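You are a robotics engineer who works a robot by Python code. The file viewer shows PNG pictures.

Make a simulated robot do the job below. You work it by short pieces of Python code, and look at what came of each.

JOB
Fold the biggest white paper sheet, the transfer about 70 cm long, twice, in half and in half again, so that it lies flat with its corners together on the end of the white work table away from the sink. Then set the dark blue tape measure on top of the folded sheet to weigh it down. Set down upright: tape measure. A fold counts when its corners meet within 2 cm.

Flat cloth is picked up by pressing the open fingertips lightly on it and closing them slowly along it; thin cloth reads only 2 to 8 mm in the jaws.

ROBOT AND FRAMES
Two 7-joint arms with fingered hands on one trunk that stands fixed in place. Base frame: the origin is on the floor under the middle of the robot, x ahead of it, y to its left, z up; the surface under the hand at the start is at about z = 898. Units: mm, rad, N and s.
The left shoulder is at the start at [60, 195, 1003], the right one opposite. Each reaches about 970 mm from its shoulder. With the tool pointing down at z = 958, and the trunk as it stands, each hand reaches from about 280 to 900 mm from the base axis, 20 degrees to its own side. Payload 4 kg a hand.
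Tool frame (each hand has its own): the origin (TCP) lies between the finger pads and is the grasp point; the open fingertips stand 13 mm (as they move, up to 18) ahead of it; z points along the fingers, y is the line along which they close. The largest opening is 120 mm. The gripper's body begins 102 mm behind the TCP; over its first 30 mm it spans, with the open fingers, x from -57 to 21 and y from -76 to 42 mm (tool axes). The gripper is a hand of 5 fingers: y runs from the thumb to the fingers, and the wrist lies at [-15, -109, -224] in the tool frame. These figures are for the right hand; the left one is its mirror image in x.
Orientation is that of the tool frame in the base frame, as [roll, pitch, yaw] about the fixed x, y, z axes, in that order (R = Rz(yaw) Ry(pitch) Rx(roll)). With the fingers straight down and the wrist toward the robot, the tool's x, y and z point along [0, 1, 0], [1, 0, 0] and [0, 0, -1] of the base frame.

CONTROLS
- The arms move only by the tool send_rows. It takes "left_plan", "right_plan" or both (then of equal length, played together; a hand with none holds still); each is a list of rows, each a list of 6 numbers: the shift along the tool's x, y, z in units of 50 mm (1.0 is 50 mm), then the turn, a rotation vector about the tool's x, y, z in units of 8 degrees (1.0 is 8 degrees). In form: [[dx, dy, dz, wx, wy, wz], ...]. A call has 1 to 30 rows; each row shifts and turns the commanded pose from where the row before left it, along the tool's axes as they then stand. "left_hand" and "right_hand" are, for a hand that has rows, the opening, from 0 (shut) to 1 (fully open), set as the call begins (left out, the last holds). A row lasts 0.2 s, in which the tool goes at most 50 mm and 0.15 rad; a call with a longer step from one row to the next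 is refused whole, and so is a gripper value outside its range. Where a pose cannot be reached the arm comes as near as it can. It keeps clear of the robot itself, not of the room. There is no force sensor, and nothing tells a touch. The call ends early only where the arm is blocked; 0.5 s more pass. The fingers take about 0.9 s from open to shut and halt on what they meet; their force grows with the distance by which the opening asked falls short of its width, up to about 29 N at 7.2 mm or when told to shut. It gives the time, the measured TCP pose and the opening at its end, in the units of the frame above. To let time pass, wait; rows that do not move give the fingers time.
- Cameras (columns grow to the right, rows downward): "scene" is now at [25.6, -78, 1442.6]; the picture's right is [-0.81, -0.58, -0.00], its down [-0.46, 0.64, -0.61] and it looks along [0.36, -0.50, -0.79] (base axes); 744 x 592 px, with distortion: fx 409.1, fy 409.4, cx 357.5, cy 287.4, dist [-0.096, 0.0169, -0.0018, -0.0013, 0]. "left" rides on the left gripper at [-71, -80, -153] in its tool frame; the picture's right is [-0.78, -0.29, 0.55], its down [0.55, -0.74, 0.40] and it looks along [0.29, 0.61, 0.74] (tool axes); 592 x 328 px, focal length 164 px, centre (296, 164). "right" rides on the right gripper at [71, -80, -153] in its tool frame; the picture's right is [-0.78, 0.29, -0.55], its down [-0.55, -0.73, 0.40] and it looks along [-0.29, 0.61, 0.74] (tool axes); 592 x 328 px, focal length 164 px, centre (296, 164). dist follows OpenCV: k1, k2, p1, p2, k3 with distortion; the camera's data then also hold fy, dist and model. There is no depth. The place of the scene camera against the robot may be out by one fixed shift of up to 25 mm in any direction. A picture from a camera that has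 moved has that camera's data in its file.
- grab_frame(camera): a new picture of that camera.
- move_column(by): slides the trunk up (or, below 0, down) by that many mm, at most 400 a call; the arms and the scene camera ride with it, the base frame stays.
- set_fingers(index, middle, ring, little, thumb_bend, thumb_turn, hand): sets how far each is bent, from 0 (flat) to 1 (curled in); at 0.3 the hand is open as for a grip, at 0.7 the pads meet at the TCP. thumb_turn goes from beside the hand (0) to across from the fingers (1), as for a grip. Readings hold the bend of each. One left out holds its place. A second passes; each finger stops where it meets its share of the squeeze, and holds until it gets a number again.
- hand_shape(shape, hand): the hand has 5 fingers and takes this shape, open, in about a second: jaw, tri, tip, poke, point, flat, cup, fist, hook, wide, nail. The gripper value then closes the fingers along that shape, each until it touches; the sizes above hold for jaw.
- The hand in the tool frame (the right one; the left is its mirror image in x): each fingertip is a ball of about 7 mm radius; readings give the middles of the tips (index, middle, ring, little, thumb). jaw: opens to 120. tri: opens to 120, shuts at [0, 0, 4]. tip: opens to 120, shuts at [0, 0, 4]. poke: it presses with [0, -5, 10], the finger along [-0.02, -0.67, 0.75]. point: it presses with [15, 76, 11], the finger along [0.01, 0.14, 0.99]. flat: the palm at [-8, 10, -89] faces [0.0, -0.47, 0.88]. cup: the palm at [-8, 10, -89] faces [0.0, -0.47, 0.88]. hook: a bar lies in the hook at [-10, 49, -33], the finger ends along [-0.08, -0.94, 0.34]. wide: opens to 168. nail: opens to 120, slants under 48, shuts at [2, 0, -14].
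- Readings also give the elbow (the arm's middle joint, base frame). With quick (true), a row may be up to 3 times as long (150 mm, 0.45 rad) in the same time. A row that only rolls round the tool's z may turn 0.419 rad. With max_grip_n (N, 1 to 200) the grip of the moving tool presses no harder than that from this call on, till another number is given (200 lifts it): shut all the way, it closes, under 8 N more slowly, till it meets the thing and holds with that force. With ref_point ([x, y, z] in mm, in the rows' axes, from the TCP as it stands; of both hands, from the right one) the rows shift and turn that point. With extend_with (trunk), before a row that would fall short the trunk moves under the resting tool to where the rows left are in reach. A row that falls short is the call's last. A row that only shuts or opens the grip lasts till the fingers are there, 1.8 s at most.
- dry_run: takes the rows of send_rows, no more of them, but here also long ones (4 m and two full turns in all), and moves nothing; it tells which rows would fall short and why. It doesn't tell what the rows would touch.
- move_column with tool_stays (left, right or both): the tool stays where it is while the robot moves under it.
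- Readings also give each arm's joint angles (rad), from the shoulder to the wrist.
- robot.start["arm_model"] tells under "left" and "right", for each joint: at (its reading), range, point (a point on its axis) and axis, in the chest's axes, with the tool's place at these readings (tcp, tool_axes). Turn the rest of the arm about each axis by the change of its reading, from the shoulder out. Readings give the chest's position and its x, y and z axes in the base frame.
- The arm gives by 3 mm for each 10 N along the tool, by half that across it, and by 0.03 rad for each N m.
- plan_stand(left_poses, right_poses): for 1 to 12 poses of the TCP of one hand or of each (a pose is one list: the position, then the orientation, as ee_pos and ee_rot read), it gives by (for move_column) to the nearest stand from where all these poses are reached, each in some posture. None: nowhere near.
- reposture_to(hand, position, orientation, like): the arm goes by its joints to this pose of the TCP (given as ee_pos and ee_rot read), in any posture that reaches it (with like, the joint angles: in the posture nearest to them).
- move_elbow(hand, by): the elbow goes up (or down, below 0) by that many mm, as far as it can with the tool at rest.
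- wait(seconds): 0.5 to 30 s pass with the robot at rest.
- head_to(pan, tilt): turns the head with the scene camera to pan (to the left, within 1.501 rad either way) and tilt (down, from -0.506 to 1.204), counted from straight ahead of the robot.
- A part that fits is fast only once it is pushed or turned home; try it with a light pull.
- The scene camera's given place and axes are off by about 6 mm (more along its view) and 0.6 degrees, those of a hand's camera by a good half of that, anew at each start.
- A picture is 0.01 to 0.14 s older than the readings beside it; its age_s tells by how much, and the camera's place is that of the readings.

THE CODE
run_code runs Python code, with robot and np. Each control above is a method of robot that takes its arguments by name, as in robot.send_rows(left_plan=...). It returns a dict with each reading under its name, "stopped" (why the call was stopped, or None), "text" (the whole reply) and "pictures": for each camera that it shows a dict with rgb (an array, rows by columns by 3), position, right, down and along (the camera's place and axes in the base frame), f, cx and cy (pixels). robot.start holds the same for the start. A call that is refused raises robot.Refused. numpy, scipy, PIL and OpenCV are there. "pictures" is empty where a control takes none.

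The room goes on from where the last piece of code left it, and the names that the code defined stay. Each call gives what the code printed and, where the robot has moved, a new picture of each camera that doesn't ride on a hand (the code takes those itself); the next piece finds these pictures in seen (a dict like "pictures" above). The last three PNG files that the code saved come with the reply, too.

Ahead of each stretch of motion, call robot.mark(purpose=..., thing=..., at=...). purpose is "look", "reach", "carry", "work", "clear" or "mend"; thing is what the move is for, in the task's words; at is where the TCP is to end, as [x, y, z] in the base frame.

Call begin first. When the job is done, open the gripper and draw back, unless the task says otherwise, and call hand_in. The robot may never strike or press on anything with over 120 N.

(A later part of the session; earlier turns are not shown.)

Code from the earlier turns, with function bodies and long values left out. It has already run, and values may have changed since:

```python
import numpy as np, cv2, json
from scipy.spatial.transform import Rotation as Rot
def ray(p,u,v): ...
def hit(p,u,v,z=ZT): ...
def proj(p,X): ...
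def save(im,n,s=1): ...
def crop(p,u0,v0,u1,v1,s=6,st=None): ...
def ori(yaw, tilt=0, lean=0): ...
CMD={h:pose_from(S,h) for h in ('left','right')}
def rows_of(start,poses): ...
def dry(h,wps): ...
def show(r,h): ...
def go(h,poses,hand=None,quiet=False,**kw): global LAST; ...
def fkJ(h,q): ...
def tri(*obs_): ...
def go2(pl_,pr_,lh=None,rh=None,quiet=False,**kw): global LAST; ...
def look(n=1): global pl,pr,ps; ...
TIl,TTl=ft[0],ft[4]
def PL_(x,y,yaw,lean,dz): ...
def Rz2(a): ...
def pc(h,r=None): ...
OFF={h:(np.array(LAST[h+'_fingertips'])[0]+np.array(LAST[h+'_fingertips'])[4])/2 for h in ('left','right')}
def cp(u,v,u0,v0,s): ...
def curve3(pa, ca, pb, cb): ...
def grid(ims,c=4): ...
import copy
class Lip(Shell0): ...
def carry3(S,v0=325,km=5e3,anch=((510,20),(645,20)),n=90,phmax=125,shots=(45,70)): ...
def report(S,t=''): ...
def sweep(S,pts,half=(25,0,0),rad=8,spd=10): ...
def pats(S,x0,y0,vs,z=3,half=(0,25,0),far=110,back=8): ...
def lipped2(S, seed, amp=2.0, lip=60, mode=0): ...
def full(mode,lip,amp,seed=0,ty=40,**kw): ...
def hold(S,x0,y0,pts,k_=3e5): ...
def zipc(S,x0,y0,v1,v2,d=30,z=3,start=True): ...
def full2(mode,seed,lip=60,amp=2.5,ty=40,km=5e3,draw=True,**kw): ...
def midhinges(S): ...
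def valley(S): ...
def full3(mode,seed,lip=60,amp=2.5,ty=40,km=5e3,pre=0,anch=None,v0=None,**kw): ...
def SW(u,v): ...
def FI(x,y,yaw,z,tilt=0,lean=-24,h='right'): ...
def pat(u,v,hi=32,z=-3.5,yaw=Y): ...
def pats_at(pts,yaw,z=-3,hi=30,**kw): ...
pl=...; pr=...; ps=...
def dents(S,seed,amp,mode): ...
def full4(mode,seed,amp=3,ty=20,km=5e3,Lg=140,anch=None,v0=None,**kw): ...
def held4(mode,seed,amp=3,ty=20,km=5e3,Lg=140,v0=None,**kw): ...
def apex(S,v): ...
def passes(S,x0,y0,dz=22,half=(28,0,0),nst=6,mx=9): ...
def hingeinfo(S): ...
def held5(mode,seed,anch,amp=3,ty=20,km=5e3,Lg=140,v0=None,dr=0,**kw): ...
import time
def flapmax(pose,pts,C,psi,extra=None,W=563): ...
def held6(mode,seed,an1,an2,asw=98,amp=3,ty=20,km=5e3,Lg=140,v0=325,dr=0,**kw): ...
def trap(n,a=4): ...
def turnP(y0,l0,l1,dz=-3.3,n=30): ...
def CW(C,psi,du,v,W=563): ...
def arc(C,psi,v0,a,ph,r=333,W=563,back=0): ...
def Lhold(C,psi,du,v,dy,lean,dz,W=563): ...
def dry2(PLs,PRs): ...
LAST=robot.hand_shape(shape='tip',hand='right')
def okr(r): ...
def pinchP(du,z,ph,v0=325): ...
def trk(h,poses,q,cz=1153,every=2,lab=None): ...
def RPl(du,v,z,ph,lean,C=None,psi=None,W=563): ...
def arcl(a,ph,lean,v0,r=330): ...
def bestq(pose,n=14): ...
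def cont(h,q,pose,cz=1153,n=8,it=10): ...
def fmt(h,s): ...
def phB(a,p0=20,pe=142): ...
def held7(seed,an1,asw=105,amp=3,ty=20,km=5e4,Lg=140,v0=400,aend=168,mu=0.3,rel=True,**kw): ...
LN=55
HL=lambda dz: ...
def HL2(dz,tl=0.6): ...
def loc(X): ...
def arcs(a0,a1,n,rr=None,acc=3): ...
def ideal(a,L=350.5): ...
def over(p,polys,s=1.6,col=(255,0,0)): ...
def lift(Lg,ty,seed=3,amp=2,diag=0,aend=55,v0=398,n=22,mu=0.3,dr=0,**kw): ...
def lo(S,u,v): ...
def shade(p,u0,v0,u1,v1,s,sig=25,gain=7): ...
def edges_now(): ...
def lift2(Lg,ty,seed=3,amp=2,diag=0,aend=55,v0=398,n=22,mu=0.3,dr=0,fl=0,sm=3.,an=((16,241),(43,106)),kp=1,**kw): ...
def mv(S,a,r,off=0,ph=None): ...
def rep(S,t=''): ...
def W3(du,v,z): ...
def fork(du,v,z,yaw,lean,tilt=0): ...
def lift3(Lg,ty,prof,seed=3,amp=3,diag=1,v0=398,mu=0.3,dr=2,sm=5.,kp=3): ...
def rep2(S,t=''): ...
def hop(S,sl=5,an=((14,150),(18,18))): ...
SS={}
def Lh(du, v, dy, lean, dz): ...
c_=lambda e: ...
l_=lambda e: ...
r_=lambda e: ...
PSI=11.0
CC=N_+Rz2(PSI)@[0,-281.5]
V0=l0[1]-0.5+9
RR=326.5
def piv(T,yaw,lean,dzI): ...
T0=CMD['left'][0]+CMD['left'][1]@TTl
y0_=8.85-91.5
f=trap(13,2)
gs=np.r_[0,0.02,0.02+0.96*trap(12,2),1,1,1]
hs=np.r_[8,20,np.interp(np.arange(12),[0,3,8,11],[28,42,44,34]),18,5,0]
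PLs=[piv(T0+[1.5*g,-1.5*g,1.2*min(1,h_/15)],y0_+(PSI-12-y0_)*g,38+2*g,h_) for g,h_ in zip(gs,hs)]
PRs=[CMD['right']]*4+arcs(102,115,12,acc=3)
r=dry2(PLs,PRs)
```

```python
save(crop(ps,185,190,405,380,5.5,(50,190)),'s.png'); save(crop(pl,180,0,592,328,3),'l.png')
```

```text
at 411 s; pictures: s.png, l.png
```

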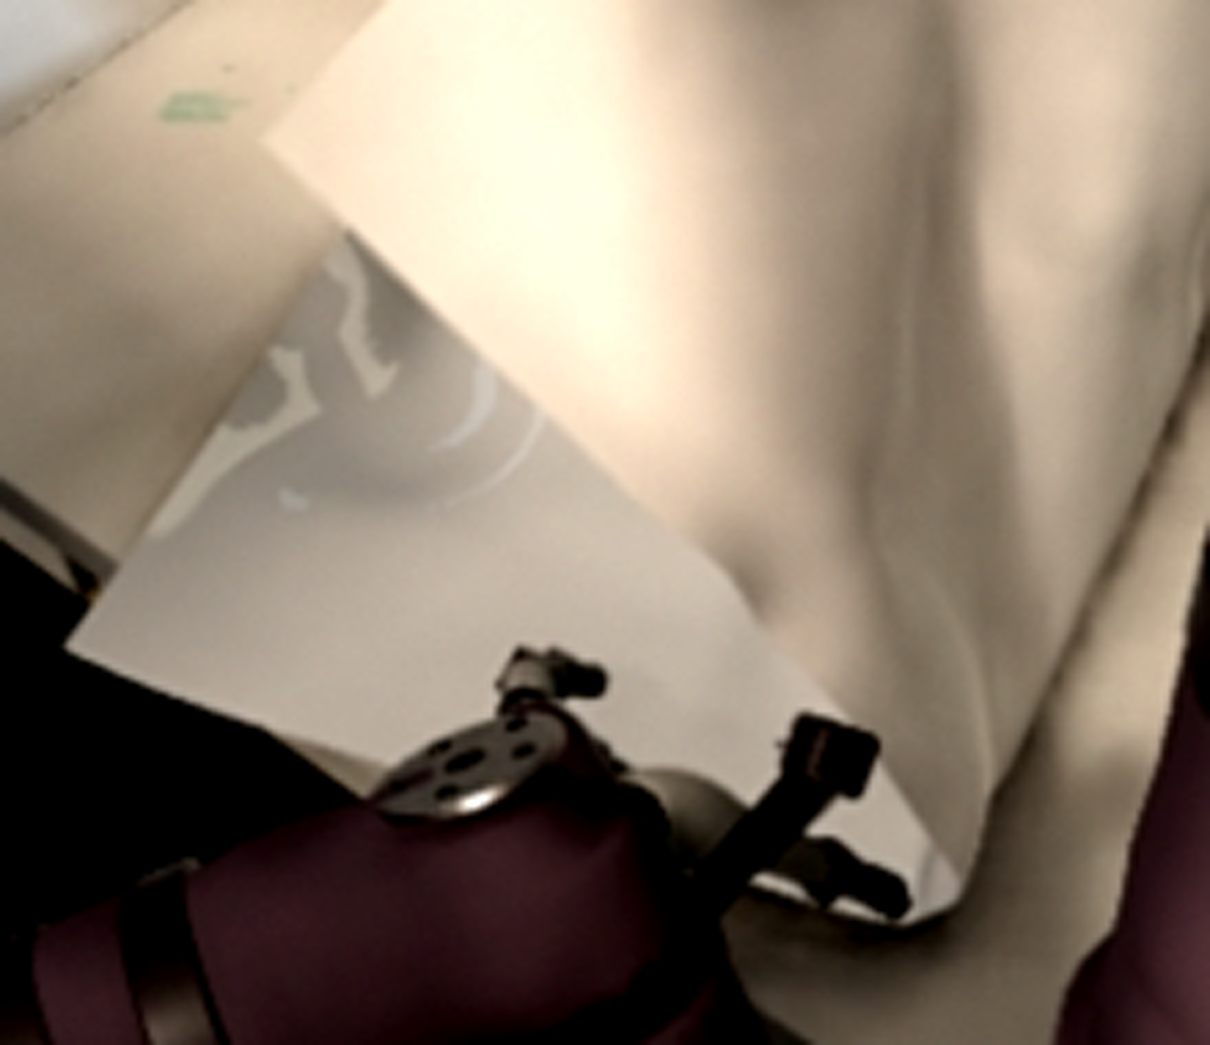

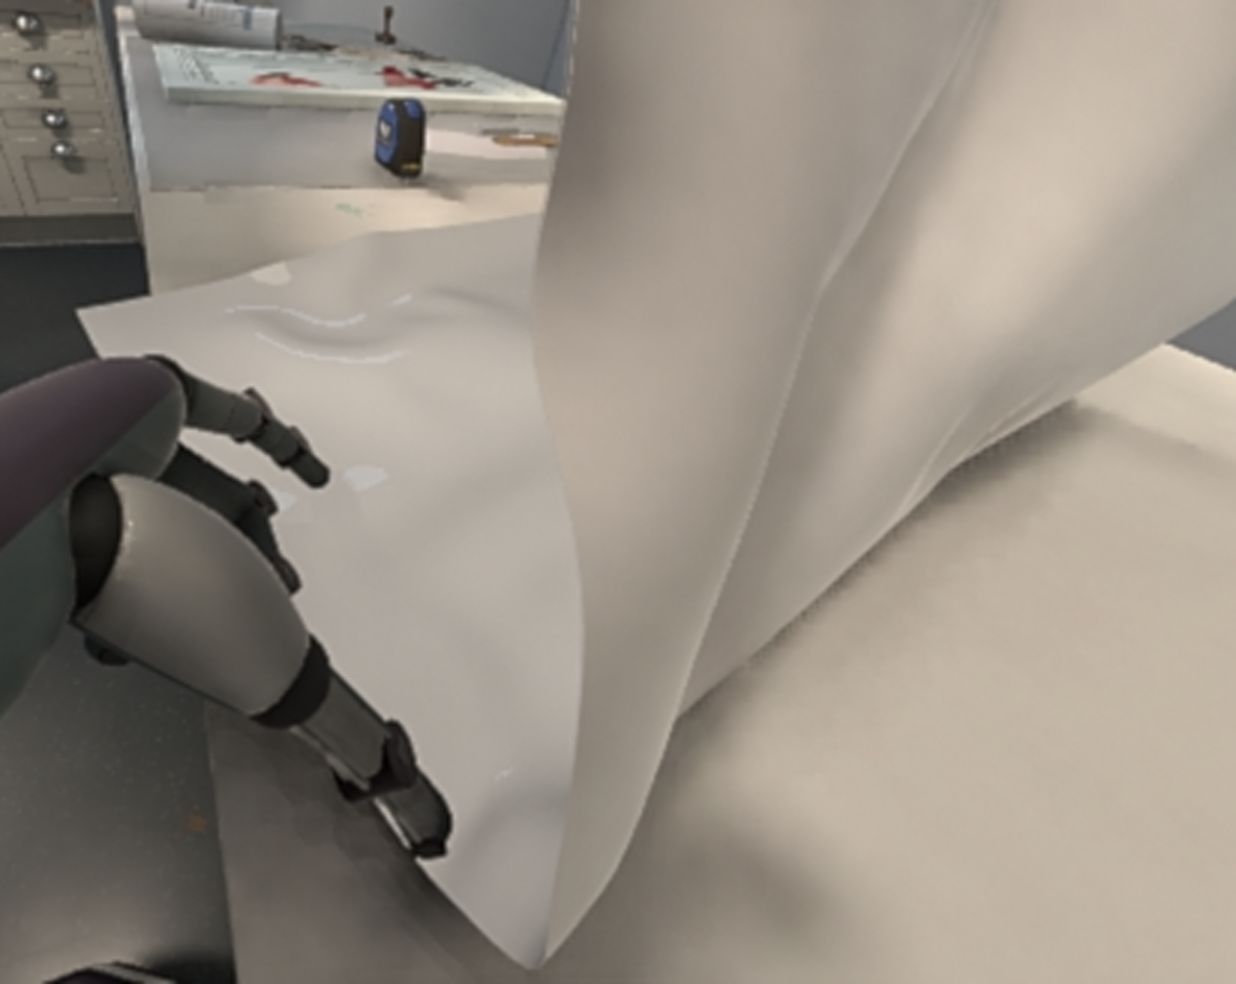

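```python
c_=lambda e: cp(*e,185,190,5.5); l_=lambda e: cp(*e,180,0,3)
tB=tri((ps,c_((65,648))),(pl,l_((77,310)))); print('B',loc(tB[0]).round(1),tB[1])
tK=tri((ps,c_((957,895))),(pl,l_((540,968)))); print('kink',loc(tK[0]).round(1),tK[1])
E=curve3(ps,[c_(e) for e in [(930,850),(890,790),(780,650),(728,572),(650,510),(550,420),(450,330),(345,228),(262,143)]],pl,[l_(e) for e in [(545,960),(570,800),(584,640),(575,530),(545,410),(532,320),(548,200),(565,100),(575,0),(600,-300)]]); print(np.c_[[loc(e) for e in E],E[:,3]].round(1))
d=ray(ps,*c_((262,143))); o=np.array(ps['position'])
for t in range(520,680,20): X=o+t*d; print(t,loc(X).round(),np.linalg.norm(X-pc('right')).round(),np.linalg.norm(X-tK[0]).round())
print('outer',[loc(hit(pl,*l_(e),z=905)).round().tolist() for e in [(680,718),(800,615),(950,470),(1075,397)]])
print('right edge',np.c_[[loc(e) for e in curve3(ps,[c_(e) for e in [(150,520),(250,375),(340,235)]],pl,[l_(e) for e in [(77,310),(200,283),(300,255),(370,235),(460,226),(545,213)]])]].round())
```

```text
B [329.4 -29.6  12.4] [[0.0, -0.2], [-0.1, 0.1]]
kink [-12.1   5.6  39.7] [[0.8, -0.9], [-3.6, 0.4]]
[[  -4.9   -3.5   75.5    2.9]
 [   5.7   -9.   112.2    0.2]
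 [  45.3    1.3  146.9   17.2]
 [  82.3   35.4  121.4   24. ]
 [ 133.9   71.    83.2   36.7]
 [ 339.   279.5 -196.    41.4]
 [ 503.6  404.2 -327.6   43.8]
 [ 572.   410.7 -275.3   46.1]
 [ 623.8  415.3 -230.6   48. ]]
520 [140. -43. 343.] 440.0 343.0
540 [151. -33. 330.] 428.0 336.0
560 [162. -22. 317.] 418.0 329.0
580 [173. -12. 304.] 408.0 323.0
600 [184.  -1. 291.] 398.0 319.0
620 [195.   9. 278.] 390.0 316.0
640 [206.  20. 265.] 382.0 314.0
660 [217.  30. 252.] 375.0 313.0
outer [[2.0, 104.0, 6.0], [4.0, 185.0, 6.0], [15.0, 362.0, 6.0], [7.0, 551.0, 6.0]]
right edge [[336.  31.  14.]
 [339. 103.  21.]
 [345. 178.  27.]]
at 411 s; pictures: none, as the robot has not moved
```

```python
N_=CW(CC,PSI,-19,-5); PSI=15.0; CC=N_+Rz2(PSI)@[0,-281.5]
l0=loc(pc('right')); a0=np.degrees(np.arctan2(l0[2],-l0[0])); r0=np.hypot(l0[0],l0[2]); print(l0,r0,a0)
f=trap(10,2); P=[]; P0=CMD['right']
for g in f:
    a=a0+(150-a0)*g; h_=min(1,g*1.5); p,o=arcl(a,phB(a),LN,l0[1]-1+(399-l0[1])*h_,r0+(326-r0)*h_)
    dR=Rot.from_euler('z',-4*(1-h_),degrees=True).as_matrix(); o2=dR@o; P.append((p+o@OFF['right']-o2@OFF['right'],o2))
V0=398; RR=326
print(np.array(rows_of(CMD['right'],P)).round(2))
r=dry('right',P+[arcl(a,phB(a),LN,V0,RR) for a in range(154,174,4)])
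if okr(r):
    robot.mark(purpose='work',thing='white paper sheet',at=[float(v) for v in P[-1][0]])
    go('right',P); look(3); l0=loc(pc('right')); print(l0,np.hypot(l0[0],l0[2])); show(LAST,'left')
    save(over(ps,ideal(150)),'s.png')
```

```text
[128.8127 409.2586 295.8582] 322.68370822749165 113.52765914268342
[[ 0.02  0.17  0.01 -0.02 -0.01 -0.02]
 [ 0.09  0.41 -0.    0.15 -0.02 -0.34]
 [ 0.11  0.48  0.01  0.18 -0.03 -0.4 ]
 [ 0.12  0.48  0.01  0.18 -0.04 -0.4 ]
 [ 0.12  0.48  0.02  0.18 -0.04 -0.4 ]
 [ 0.12  0.48  0.03  0.19 -0.05 -0.4 ]
 [ 0.12  0.48  0.06  0.22 -0.02 -0.37]
 [ 0.12  0.48  0.08  0.25  0.   -0.36]
 [ 0.1   0.4   0.07  0.21 -0.   -0.3 ]
 [ 0.04  0.17  0.03  0.09 -0.   -0.12]]
every row is in reach
right fingertips at the last pose, as now bent (base frame): [[633.0, -654.0, 949.0], [650.0, -590.0, 988.0], [664.0, -589.0, 999.0], [675.0, -589.0, 1009.0], [625.0, -656.0, 961.0]]
right t 415.6 pos [593.1, -659.2, 1062.5] cmd [ 593.8 -658.1 1062.5] rot err [0.12 0.18 0.18] w 0.0 stopped None
  bend [0.7, 1.0, 1.0, 1.0, 0.7, 1.0] q [0.869, 0.585, 0.597, 1.632, -1.663, 0.922, -0.33] elbow [215.8, -434.4, 1360.6] chest z 1152.6
  tips [[(595.6), (-663.7), (1056.6)], [(607.4), (-600.2), (1099.7)], [(619.6), (-600.7), (1113.6)], [(628.5), (-600.4), (1124.9)], [(587.2), (-665.1), (1067.3)]]
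[281.3864 398.8296 162.9842] 325.18021464744777
left t 415.6 pos [327.3, -363.7, 907.9] cmd [ 326.9 -362.6  904.4] rot err [ 0.07 -0.23 -0.3 ] w 112.5 stopped None
  bend [0.3, 0.93, 0.95, 0.96, 0.13, 0.96] q [-0.08, 1.792, 1.248, 1.953, 0.497, -1.478, -0.826] elbow [395.6, 105.6, 1089.5] chest z 1152.6
  tips [[(395.3), (-367.1), (905.7)], [(320.2), (-321.4), (945.8)], [(316.7), (-302.3), (942.3)], [(318.4), (-288.0), (939.1)], [(257.1), (-360.8), (906.2)]]
at 416 s; pictures: scene, h.png, s.png
```

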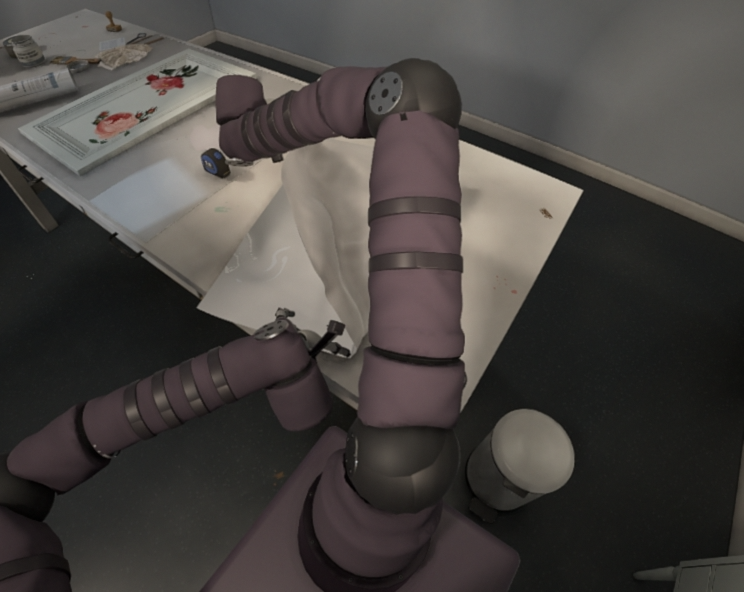

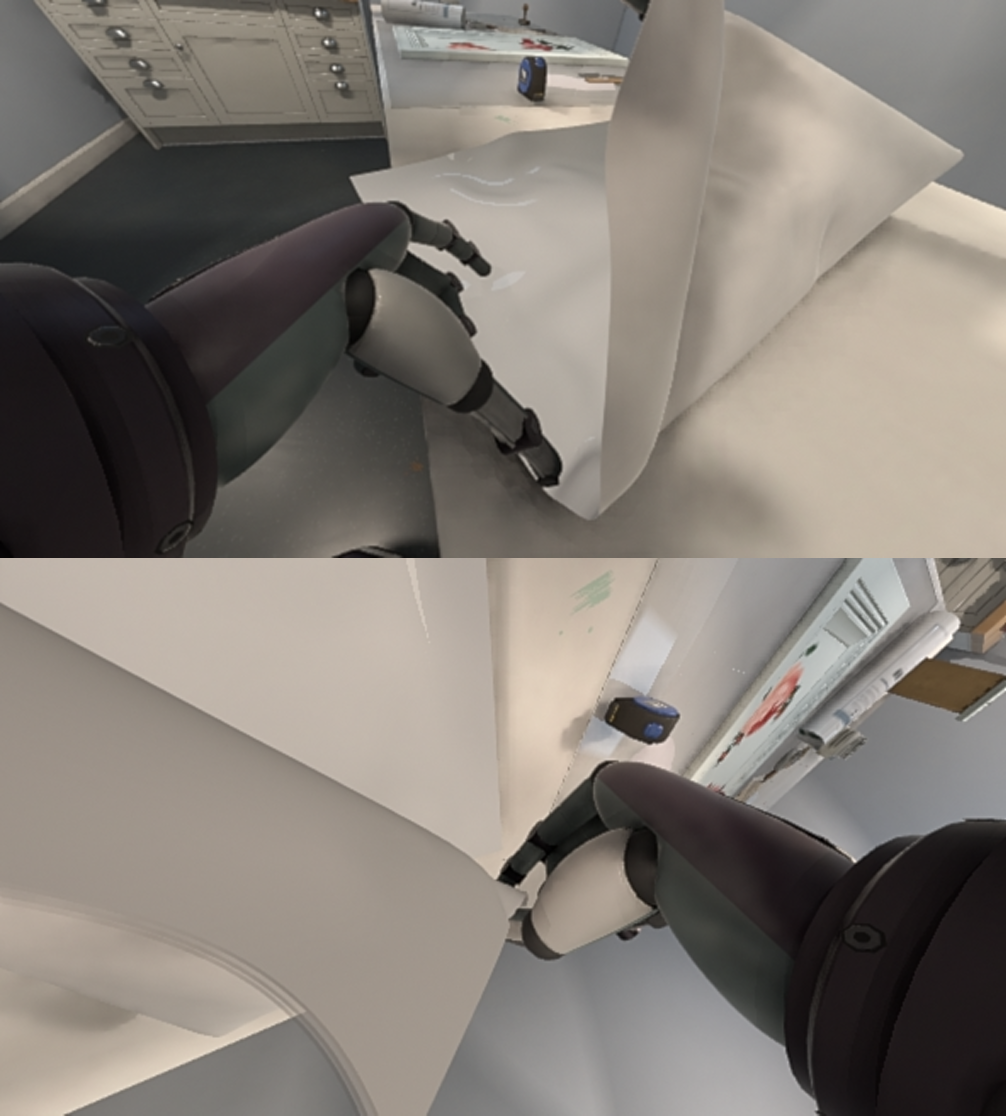

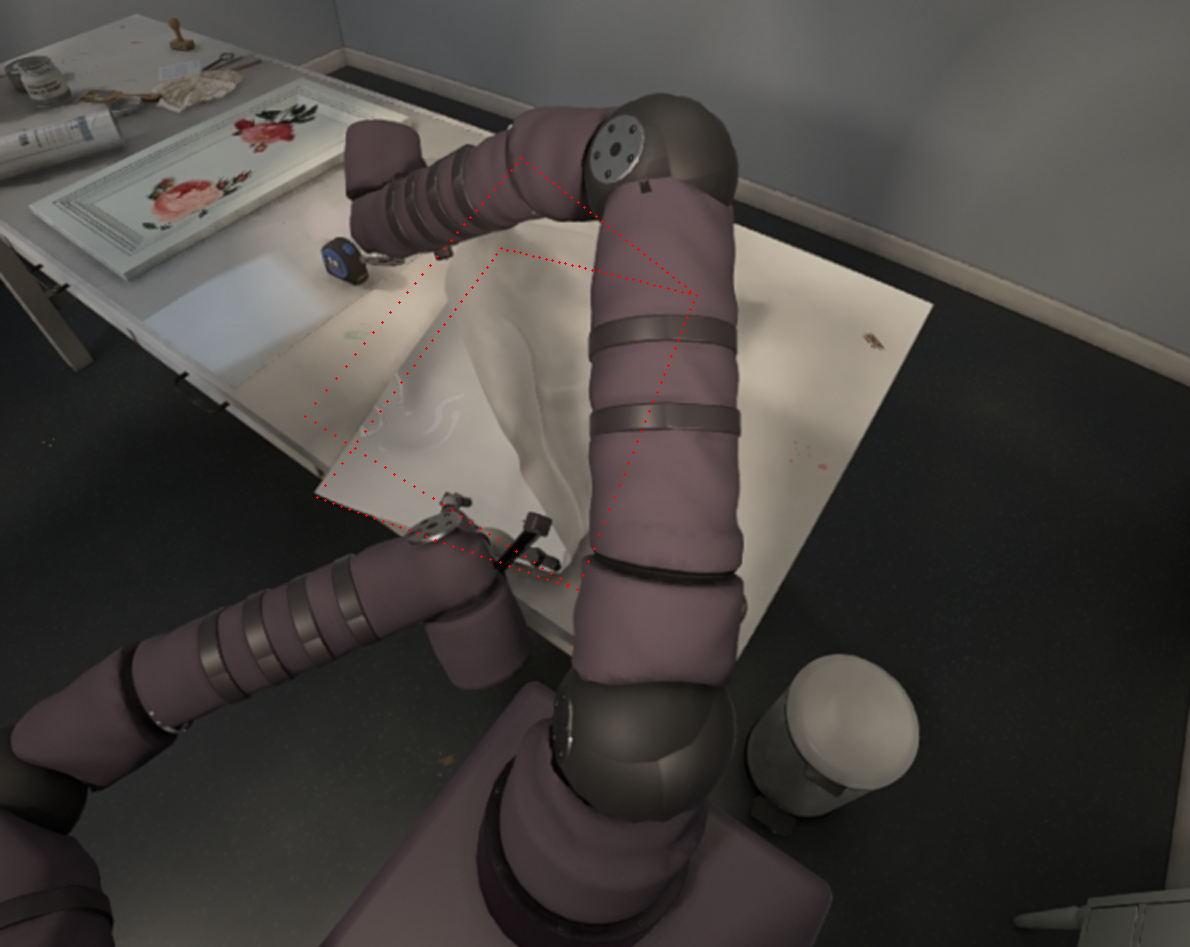

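```python
look(3)
save(crop(ps,185,100,405,380,4.2,(50,180)),'s.png'); save(crop(pl,180,0,592,328,3),'l.png'); save(crop(pr,0,0,400,328,3),'c.png')
print('cams',loc(np.array(pl['position'])).round(),loc(np.array(pr['position'])).round())
```

```text
cams [ 35. -26. 168.] [246. 230. 241.]
at 418 s; pictures: s.png, l.png, c.png
```

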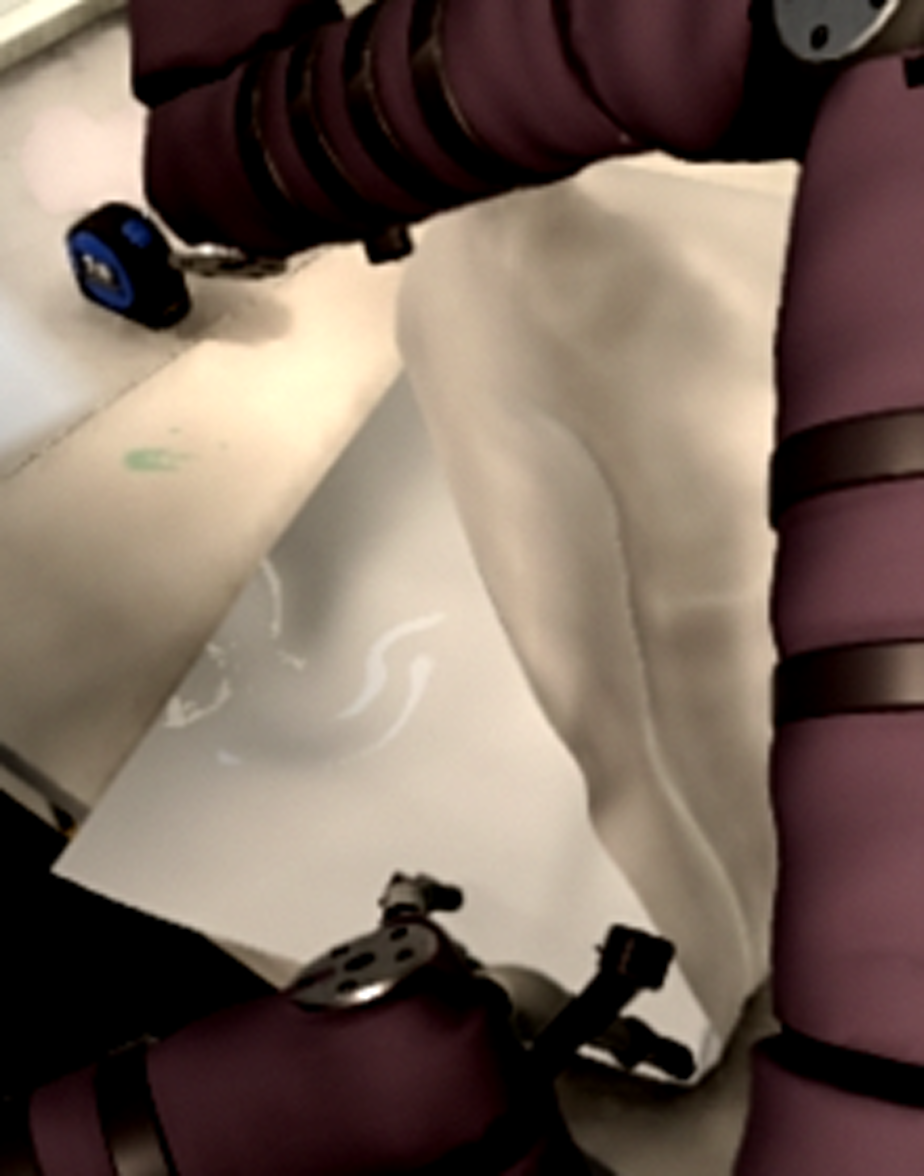

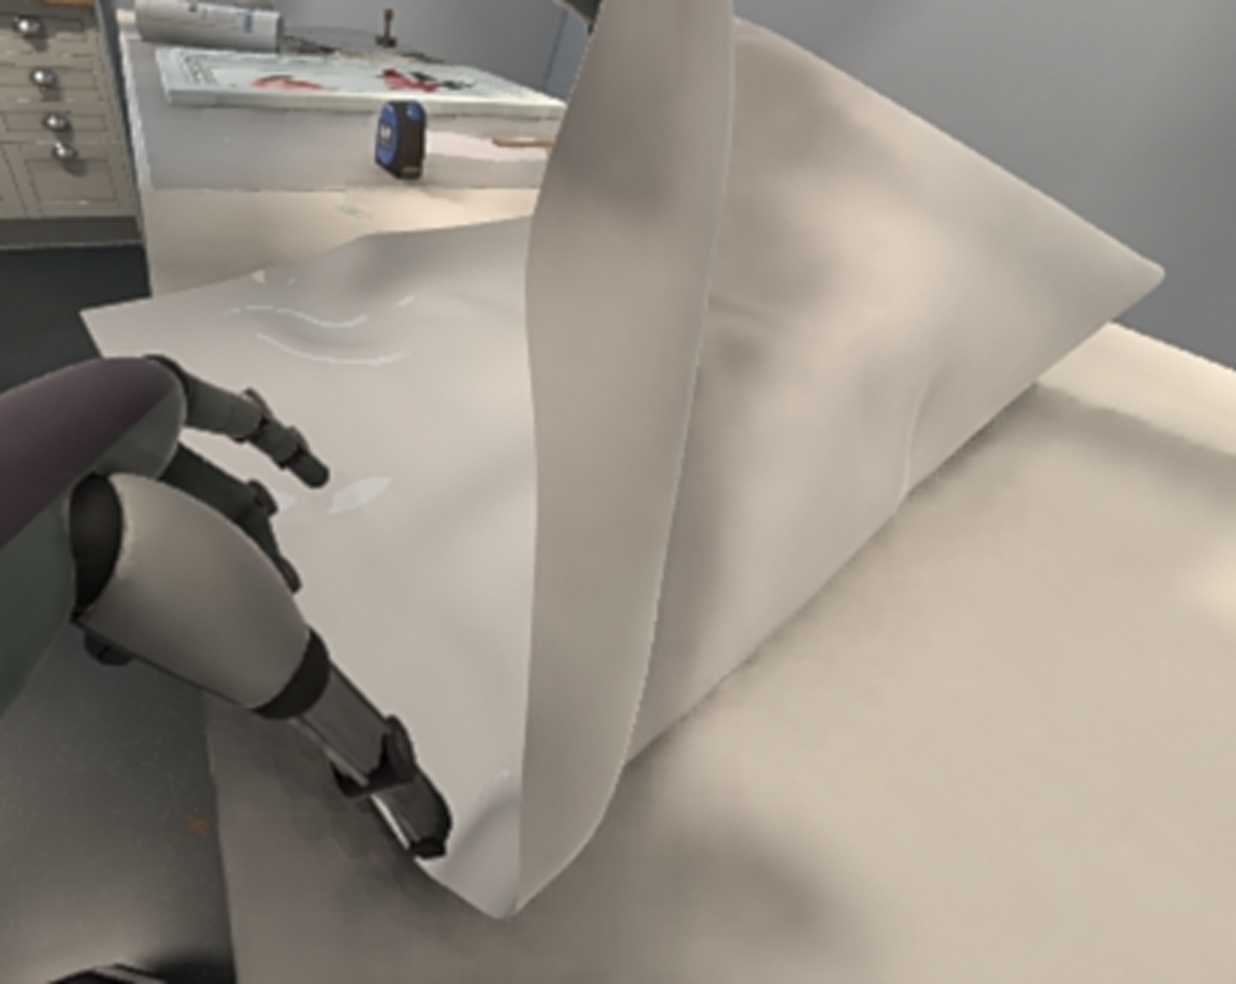

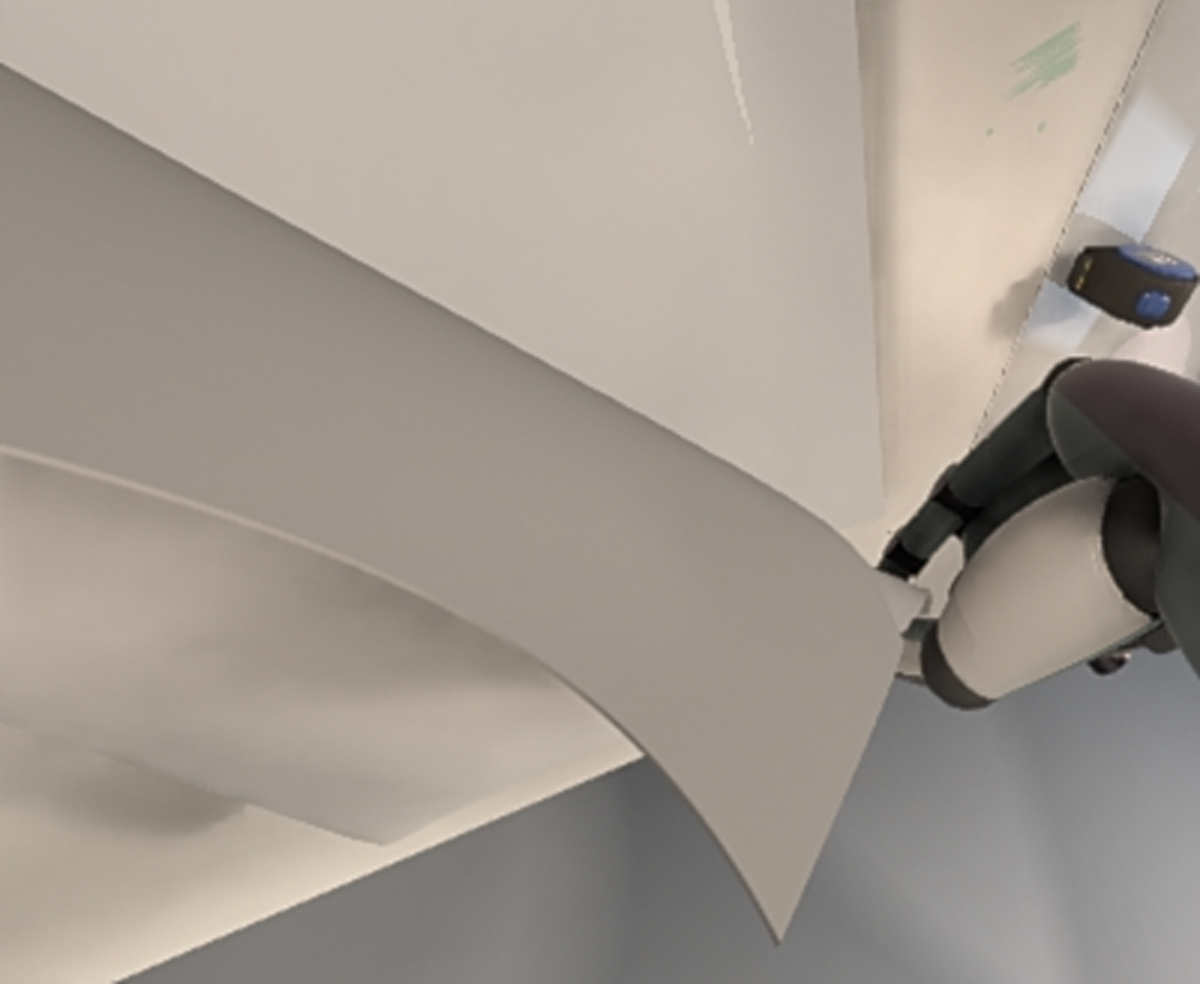

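```python
c_=lambda e: cp(*e,185,100,4.2); l_=lambda e: cp(*e,180,0,3); r_=lambda e: cp(*e,0,0,3)
lr=[l_(e) for e in [(515,912),(590,840),(625,770),(650,650),(675,500),(700,350),(722,200),(733,80),(732,0)]]
ll=[l_(e) for e in [(517,900),(522,780),(530,620),(537,500),(527,300),(535,210),(570,100),(602,0)]]
sr=[c_(e) for e in [(725,1050),(752,985),(735,900),(700,835),(662,775),(640,670),(625,570),(612,495),(585,445),(545,415)]]
sl=[c_(e) for e in [(705,1025),(650,915),(592,825),(582,770),(520,655),(470,530),(430,420),(398,330),(405,270),(430,215)]]
for nm,a,b in (('light',sr,lr),('outline',sl,ll)):
    E=curve3(ps,a,pl,b); print(nm); print(np.c_[[loc(e) for e in E],E[:,3]].round(1))
print('kink',loc(tri((ps,c_((703,1072))),(pl,l_((505,917))))[0]).round())
print('far tip',loc(tri((pr,r_((385,843))),(pl,l_((1163,272))))[0]).round(),'far contact',loc(hit(pl,*l_((1038,383)))).round(),loc(hit(pr,*r_((245,805)))).round())
print('C',loc(hit(pr,*r_((884,517)),z=920)).round(),[loc(hit(pr,*r_(e),z=918)).round().tolist() for e in [(872,260),(855,0)]])
save(shade(ps,230,130,390,370,4.8,sig=10,gain=12),'s.png')
```

```text
light
[[ 13.   17.4  31.8   0.3]
 [ 14.2  54.6  26.7   0.1]
 [ 32.8  81.9  46.1   0.2]
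 [ 50.7  85.2  82.2   0.3]
 [ 66.8  83.4 119.1   0.1]
 [ 93.1 124.2 130.7   0.1]
 [120.5 173.6 133.9   0.2]
 [142.9 212.1 137.8   0.1]
 [158.5 219.4 156.9   0. ]
 [176.6 217.8 170.2   9.4]]
outline
[[ 20.   11.6  58.6   0.1]
 [ 53.5  35.5  89.1   0.1]
 [ 80.3  42.7 129.5   0. ]
 [107.8  91.3  94.    0.2]
 [150.7 124.7 116.3   2.5]
 [222.6 215.3  84.7   3.5]
 [300.2 316.3  50.2   3.1]
 [379.5 420.1  14.6   2.8]
 [352.2 395.8  82.3   0. ]
 [302.3 349.6 160.7   6.9]]
kink [16. 10. 30.]
far tip [ 14. 563.  79.] far contact [  6. 574.  -1.] [-87. 593.  -1.]
C [363. 559.  21.] [[360.0, 345.0, 19.0], [357.0, 252.0, 19.0]]
at 418 s; pictures: s.png
```

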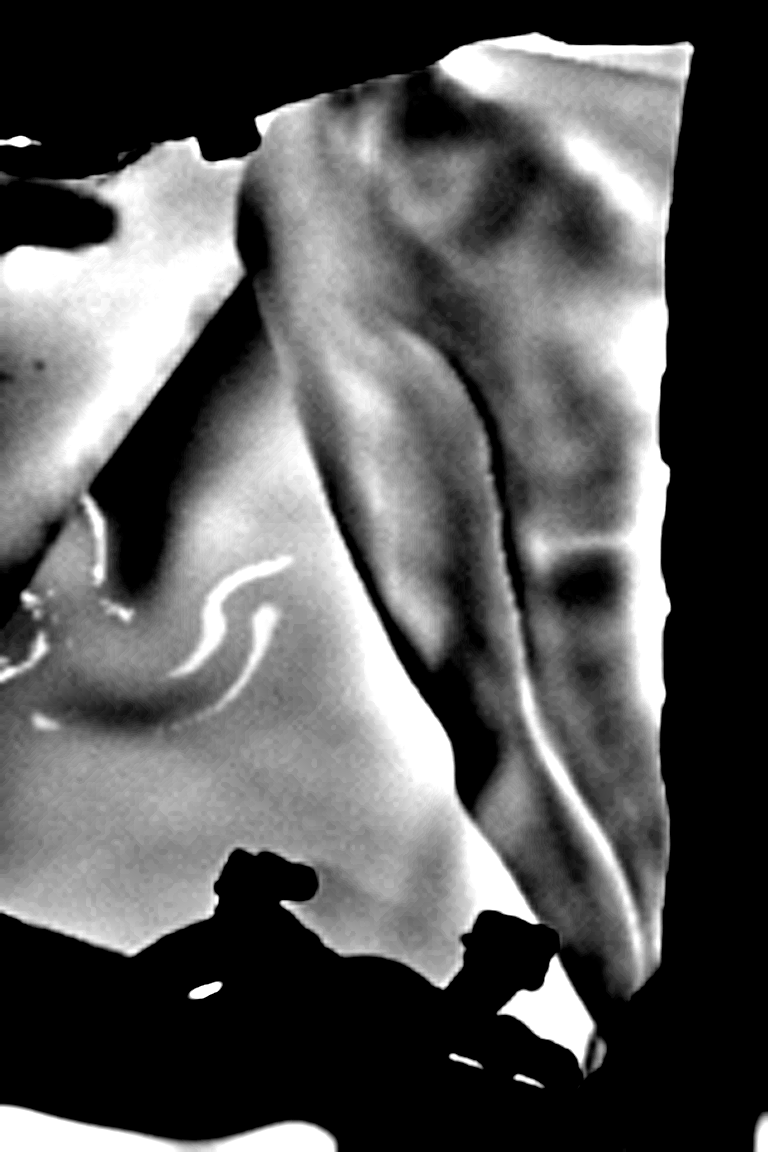

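```python
Kk=tri((ps,c_((703,1072))),(pl,l_((505,917))))[0]; o=np.array(ps['position']); print(loc(o).round())
for e in [(582,770),(520,655),(470,530),(430,420),(398,325),(410,255)]:
    d=ray(ps,*c_(e)); print(e)
    for z in (60,110,160,200,240,280,310):
        X=hit(ps,*c_(e),z=899+z); uv=proj(pl,X)[0]; print('   ',loc(X).round(),'dK',np.linalg.norm(X-Kk).round(),'dP',np.linalg.norm(X-pc('right')).round(),'left px',((uv-[180,0]+0.5)*3).round(),'right px',((proj(pr,X)[0]+0.5)*3).round())
```

```text
[-104. -317.  683.]
(582, 770)
    [120. 115.  60.] dK 151.0 dP 342.0 left px [518. 406.] right px [-29998. -29998.]
    [102.  80. 110.] dK 137.0 dP 369.0 left px [540. 324.] right px [-29998. -29998.]
    [ 84.  46. 160.] dK 151.0 dP 405.0 left px [607.  82.] right px [-29998. -29998.]
    [ 70.  18. 200.] dK 178.0 dP 437.0 left px [ 1094. -1684.] right px [-29998. -29998.]
    [ 55. -10. 240.] dK 214.0 dP 473.0 left px [-30538. -29998.] right px [-29998. -29998.]
    [ 41. -38. 280.] dK 255.0 dP 512.0 left px [-30538. -29998.] right px [-29998. -29998.]
    [ 30. -58. 310.] dK 288.0 dP 542.0 left px [-30538. -29998.] right px [-29998. -29998.]
(520, 655)
    [176. 169.  60.] dK 227.0 dP 273.0 left px [511. 310.] right px [-1403. -1547.]
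    [154. 130. 110.] dK 199.0 dP 303.0 left px [525. 225.] right px [-29998. -29998.]
    [131.  91. 160.] dK 191.0 dP 343.0 left px [558.  36.] right px [-29998. -29998.]
    [113.  59. 200.] dK 201.0 dP 381.0 left px [ 639. -442.] right px [-29998. -29998.]
    [ 95.  28. 240.] dK 225.0 dP 422.0 left px [  5131. -26787.] right px [-29998. -29998.]
    [ 77.  -3. 280.] dK 257.0 dP 466.0 left px [-30538. -29998.] right px [-29998. -29998.]
    [ 64. -26. 310.] dK 286.0 dP 500.0 left px [-30538. -29998.] right px [-29998. -29998.]
(470, 530)
    [236. 237.  60.] dK 318.0 dP 197.0 left px [520. 242.] right px [428. -39.]
    [209. 193. 110.] dK 277.0 dP 225.0 left px [532. 165.] right px [-555. -952.]
    [181. 148. 160.] dK 252.0 dP 270.0 left px [556.  18.] right px [-29998. -29998.]
    [160. 113. 200.] dK 245.0 dP 313.0 left px [ 599. -246.] right px [-29998. -29998.]
    [138.  77. 240.] dK 251.0 dP 361.0 left px [  748. -1164.] right px [-29998. -29998.]
    [116.  42. 280.] dK 271.0 dP 411.0 left px [-30538. -29998.] right px [-29998. -29998.]
    [ 99.  15. 310.] dK 292.0 dP 450.0 left px [-30538. -29998.] right px [-29998. -29998.]
(430, 420)
    [294. 306.  60.] dK 408.0 dP 139.0 left px [528. 198.] right px [759. 241.]
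    [262. 256. 110.] dK 357.0 dP 153.0 left px [539. 129.] right px [639. 112.]
    [230. 206. 160.] dK 318.0 dP 199.0 left px [559.   9.] right px [-313. -911.]
    [204. 166. 200.] dK 298.0 dP 248.0 left px [ 590. -174.] right px [-29998. -29998.]
    [179. 126. 240.] dK 290.0 dP 301.0 left px [ 662. -609.] right px [-29998. -29998.]
    [153.  86. 280.] dK 295.0 dP 357.0 left px [ 1044. -2915.] right px [-29998. -29998.]
    [134.  56. 310.] dK 307.0 dP 401.0 left px [-30538. -29998.] right px [-29998. -29998.]
(398, 325)
    [349. 374.  60.] dK 494.0 dP 125.0 left px [535. 169.] right px [893. 358.]
    [312. 319. 110.] dK 435.0 dP 101.0 left px [546. 106.] right px [872. 325.]
    [276. 263. 160.] dK 385.0 dP 136.0 left px [563.   4.] right px [807. 224.]
    [247. 219. 200.] dK 355.0 dP 187.0 left px [ 588. -138.] right px [ 226. -689.]
    [218. 174. 240.] dK 334.0 dP 246.0 left px [ 636. -421.] right px [-29998. -29998.]
    [189. 130. 280.] dK 326.0 dP 307.0 left px [  779. -1256.] right px [-29998. -29998.]
    [167.  97. 310.] dK 329.0 dP 355.0 left px [ 1575. -5917.] right px [-29998. -29998.]
(410, 255)
    [373. 437.  60.] dK 557.0 dP 143.0 left px [562. 155.] right px [928. 434.]
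    [335. 376. 110.] dK 492.0 dP 79.0 left px [575.  97.] right px [922. 431.]
    [297. 316. 160.] dK 435.0 dP 84.0 left px [595.   5.] right px [909. 424.]
    [266. 267. 200.] dK 397.0 dP 137.0 left px [ 622. -117.] right px [868. 403.]
    [235. 219. 240.] dK 368.0 dP 201.0 left px [ 673. -343.] right px [-29998. -29998.]
    [205. 171. 280.] dK 352.0 dP 268.0 left px [ 796. -899.] right px [-29998. -29998.]
    [182. 134. 310.] dK 348.0 dP 319.0 left px [ 1152. -2498.] right px [-29998. -29998.]
at 418 s; pictures: none, as the robot has not moved
```

```python
def mv2(S,a,r=326,dv=0,ph=None): mv(S,a,r,np.array([0,-dv,0.]),ph)
def rep3(S,t=''): print(t,'A',lo(S,0,0),'e230',lo(S,0,230),'D',lo(S,0,563),'near',[lo(S,u,0) for u in (175,280,315,350)],'T',np.linalg.norm(S.pf['R']+S.pf['Rm']).round(1))
t0=time.time(); ims=[]; S2={}
for key in ((110,(25,25,0,0)),(80,(25,25,0,0))):
    S=copy.deepcopy(SS[key]); hop(S,an=((14,150),(30,12)))
    for a in np.arange(81,116,3): mv2(S,a,326,min(8,a-78))
    del S.pins['a0']; q=S.at(350.5+171,58).copy()
    for k in range(6): S.pin('a0',350.5+171,58,q*[1,1,1-(k+1)/6],k=3e5); mv2(S,114,326,8)
    rep3(S,'114'); ims.append(S.draw('114'))
    for a in list(np.arange(117,151,3))+[150]*8: mv2(S,a,322,8-12*min(1,(a-114)/24))
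    rep3(S,'150'); ims.append(S.draw('150')); S2[key]=copy.deepcopy(S)
    for k in range(12): mv2(S,150,322+6*min(1,k/4),-4+16*min(1,k/4))
    rep3(S,'tight'); ims.append(S.draw('tight'))
print(time.time()-t0); save(grid(ims,3),'m.png')
```

```text
free [[-139, 240, 317], [-216, 33, 290], [-78, 563, 338]] [[-37, 7, 78], [13, 1, 29], [73, -1, 1]]
   held [[-98, 226, 332], [-146, 7, 320], [-84, 561, 336]] [[-33, 0, 65], [5, -2, 7], [74, -1, 1]]
114 A [268, 37, 243] e230 [189, 246, 295] D [116, 569, 329] near [[143, 21, 123], [60, 7, 60], [33, 3, 38], [8, -2, 14]] T 0.4
150 A [351, 18, 56] e230 [325, 237, 121] D [281, 552, 216] near [[180, 11, 23], [76, 3, 18], [41, 1, 16], [6, -2, 10]] T 0.2
tight A [359, 44, 32] e230 [327, 251, 125] D [300, 574, 169] near [[186, 22, 23], [82, 8, 24], [48, 4, 24], [13, 0, 22]] T 0.7
   free [[-153, 249, 304], [-239, 46, 271], [-91, 562, 337]] [[-44, 12, 75], [9, 4, 30], [71, 1, 2]]
   held [[-126, 234, 321], [-192, 21, 299], [-90, 561, 337]] [[-41, 4, 65], [4, 0, 11], [72, 1, 0]]
114 A [249, 28, 261] e230 [178, 242, 304] D [119, 569, 327] near [[133, 17, 131], [55, 7, 62], [29, 4, 39], [5, 0, 13]] T 0.5
150 A [353, 37, 11] e230 [325, 236, 123] D [291, 556, 198] near [[180, 16, 9], [75, 6, 10], [40, 4, 12], [6, 1, 13]] T 0.3
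tight A [358, 55, 11] e230 [326, 253, 124] D [300, 574, 174] near [[187, 24, 20], [83, 9, 22], [48, 5, 24], [13, 1, 24]] T 0.7
6.788511276245117
at 418 s; pictures: m.png
```

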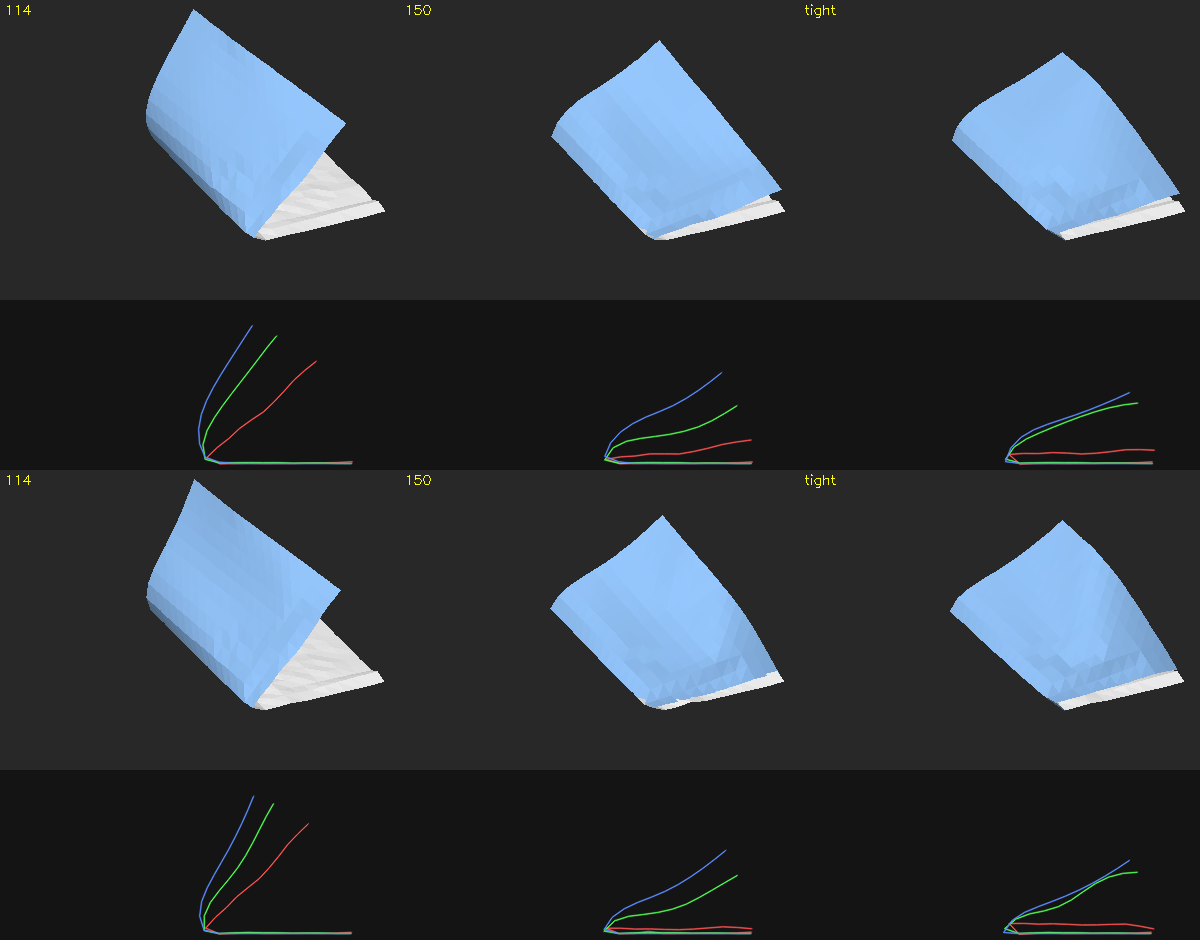

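```python
def LT(du,v,z,yaw,lean,tilt=0):   # point between the left tips
    o_=ori(PSI+yaw,tilt,lean); return (W3(du,v,z)-o_@np.array([-0.5,0,4.]),o_)
p0,o0=CMD['left']; dv=np.r_[Rz2(PSI)@[0,-1],0]; du_=np.r_[Rz2(PSI)@[1,0],0]
for lean,tl in ((10,0),(0,0),(0,25),(-12,25),(10,25)):
    W=[(p0+[0,0,10],o0),(p0-60*dv+[0,0,25],o0),LT(50,-70,110,-60,20,tl/2),LT(0,-30,125,-90,lean,tl),LT(0,70,125,-90,lean,tl),LT(45,70,90,-90,lean,tl),LT(70,66,7,-90,lean+10,0)]
    r=robot.dry_run(left_plan=rows_of(CMD['left'],W)); q=LAST['left_joint angles']
    for w in W[:5]: s=cont('left',q,w,n=4); q=s[0]
    print(lean,tl,r['text'].split('\n')[0][:170],'|',fmt('left',s),loc(s[2][5]).round())
print(LAST['right_elbow'],fkJ('right',np.array(LAST['right_joint angles']))[3][[1,3,5]]+[0,0,1152])
```

```text
10 0 left hand would fall short: row 4, 5, 6 (row 4: the arm would meet the other arm; short by 29.0 mm and 0.244 rad; another posture of the arm reaches the last pose; with e | e0 m0.47 [-0.4  1.5  1.3  1.4  1.6 -1.  -2.5][ 369.   36. 1224.][ 259. -300. 1245.] [ 55. -39. 346.]
0 0 left hand would fall short: row 4, 5, 6 (row 4: the arm would meet the other arm; short by 46.0 mm and 0.436 rad; another posture of the arm reaches the last pose; with e | e0 m0.52 [-0.5  1.4  1.3  1.4  1.5 -1.1 -2.5][ 351.   19. 1252.][ 221. -311. 1252.] [ 15. -39. 353.]
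0 25 left hand would fall short: row 4, 5, 6, 7 (row 4: the arm would meet the other arm; short by 64.0 mm and 0.541 rad; another posture of the arm reaches the last pose; wit | e0 m0.71 [-0.4  1.3  1.2  1.9  0.9 -0.8 -1.8][ 366.   72. 1283.][ 199. -228. 1184.] [  16. -125.  285.]
-12 25 left hand would fall short: row 4, 5, 6, 7 (row 4: the arm would meet the other arm; short by 66.0 mm and 0.646 rad; another posture of the arm reaches the last pose; wit | e0 m0.70 [-0.5  1.3  1.1  1.9  0.8 -1.  -1.8][ 340.   38. 1302.][ 153. -241. 1183.] [ -32. -124.  284.]
10 25 left hand would fall short: row 4, 5, 6, 7 (row 4: the arm would meet the other arm; short by 60.0 mm and 0.489 rad; another posture of the arm reaches the last pose; wit | e0 m0.74 [-0.3  1.3  1.2  1.8  1.  -0.6 -1.9][ 380.   94. 1268.][ 238. -220. 1179.] [  55. -122.  280.]
[215.8, -434.4, 1360.6] [[  59.3238 -193.303  1152.5989]
 [ 217.6741 -433.2596 1359.6368]
 [ 562.6147 -482.8702 1240.6379]]
at 422 s; pictures: scene
```

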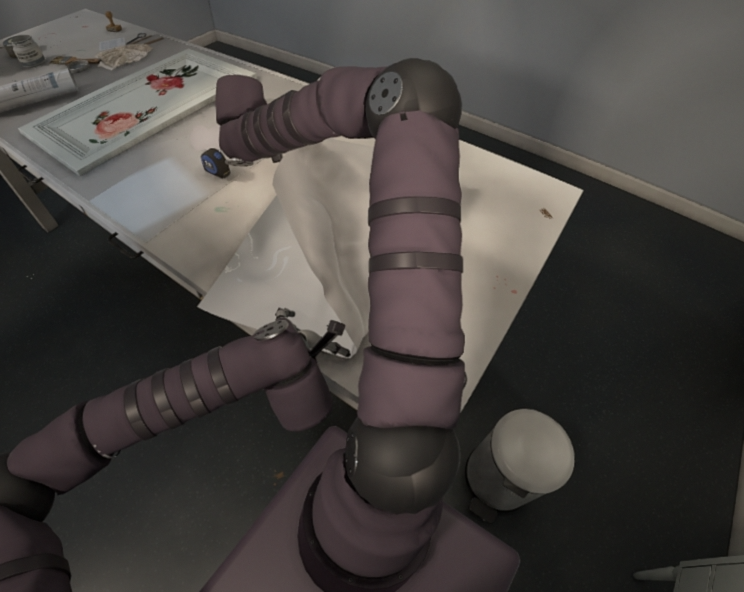

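```python
look(2)
save(crop(ps,185,100,405,380,4.2,(50,180)),'s.png'); save(crop(pr,0,0,400,328,3),'c.png')
```

```text
at 424 s; pictures: h.png, s.png, c.png
```

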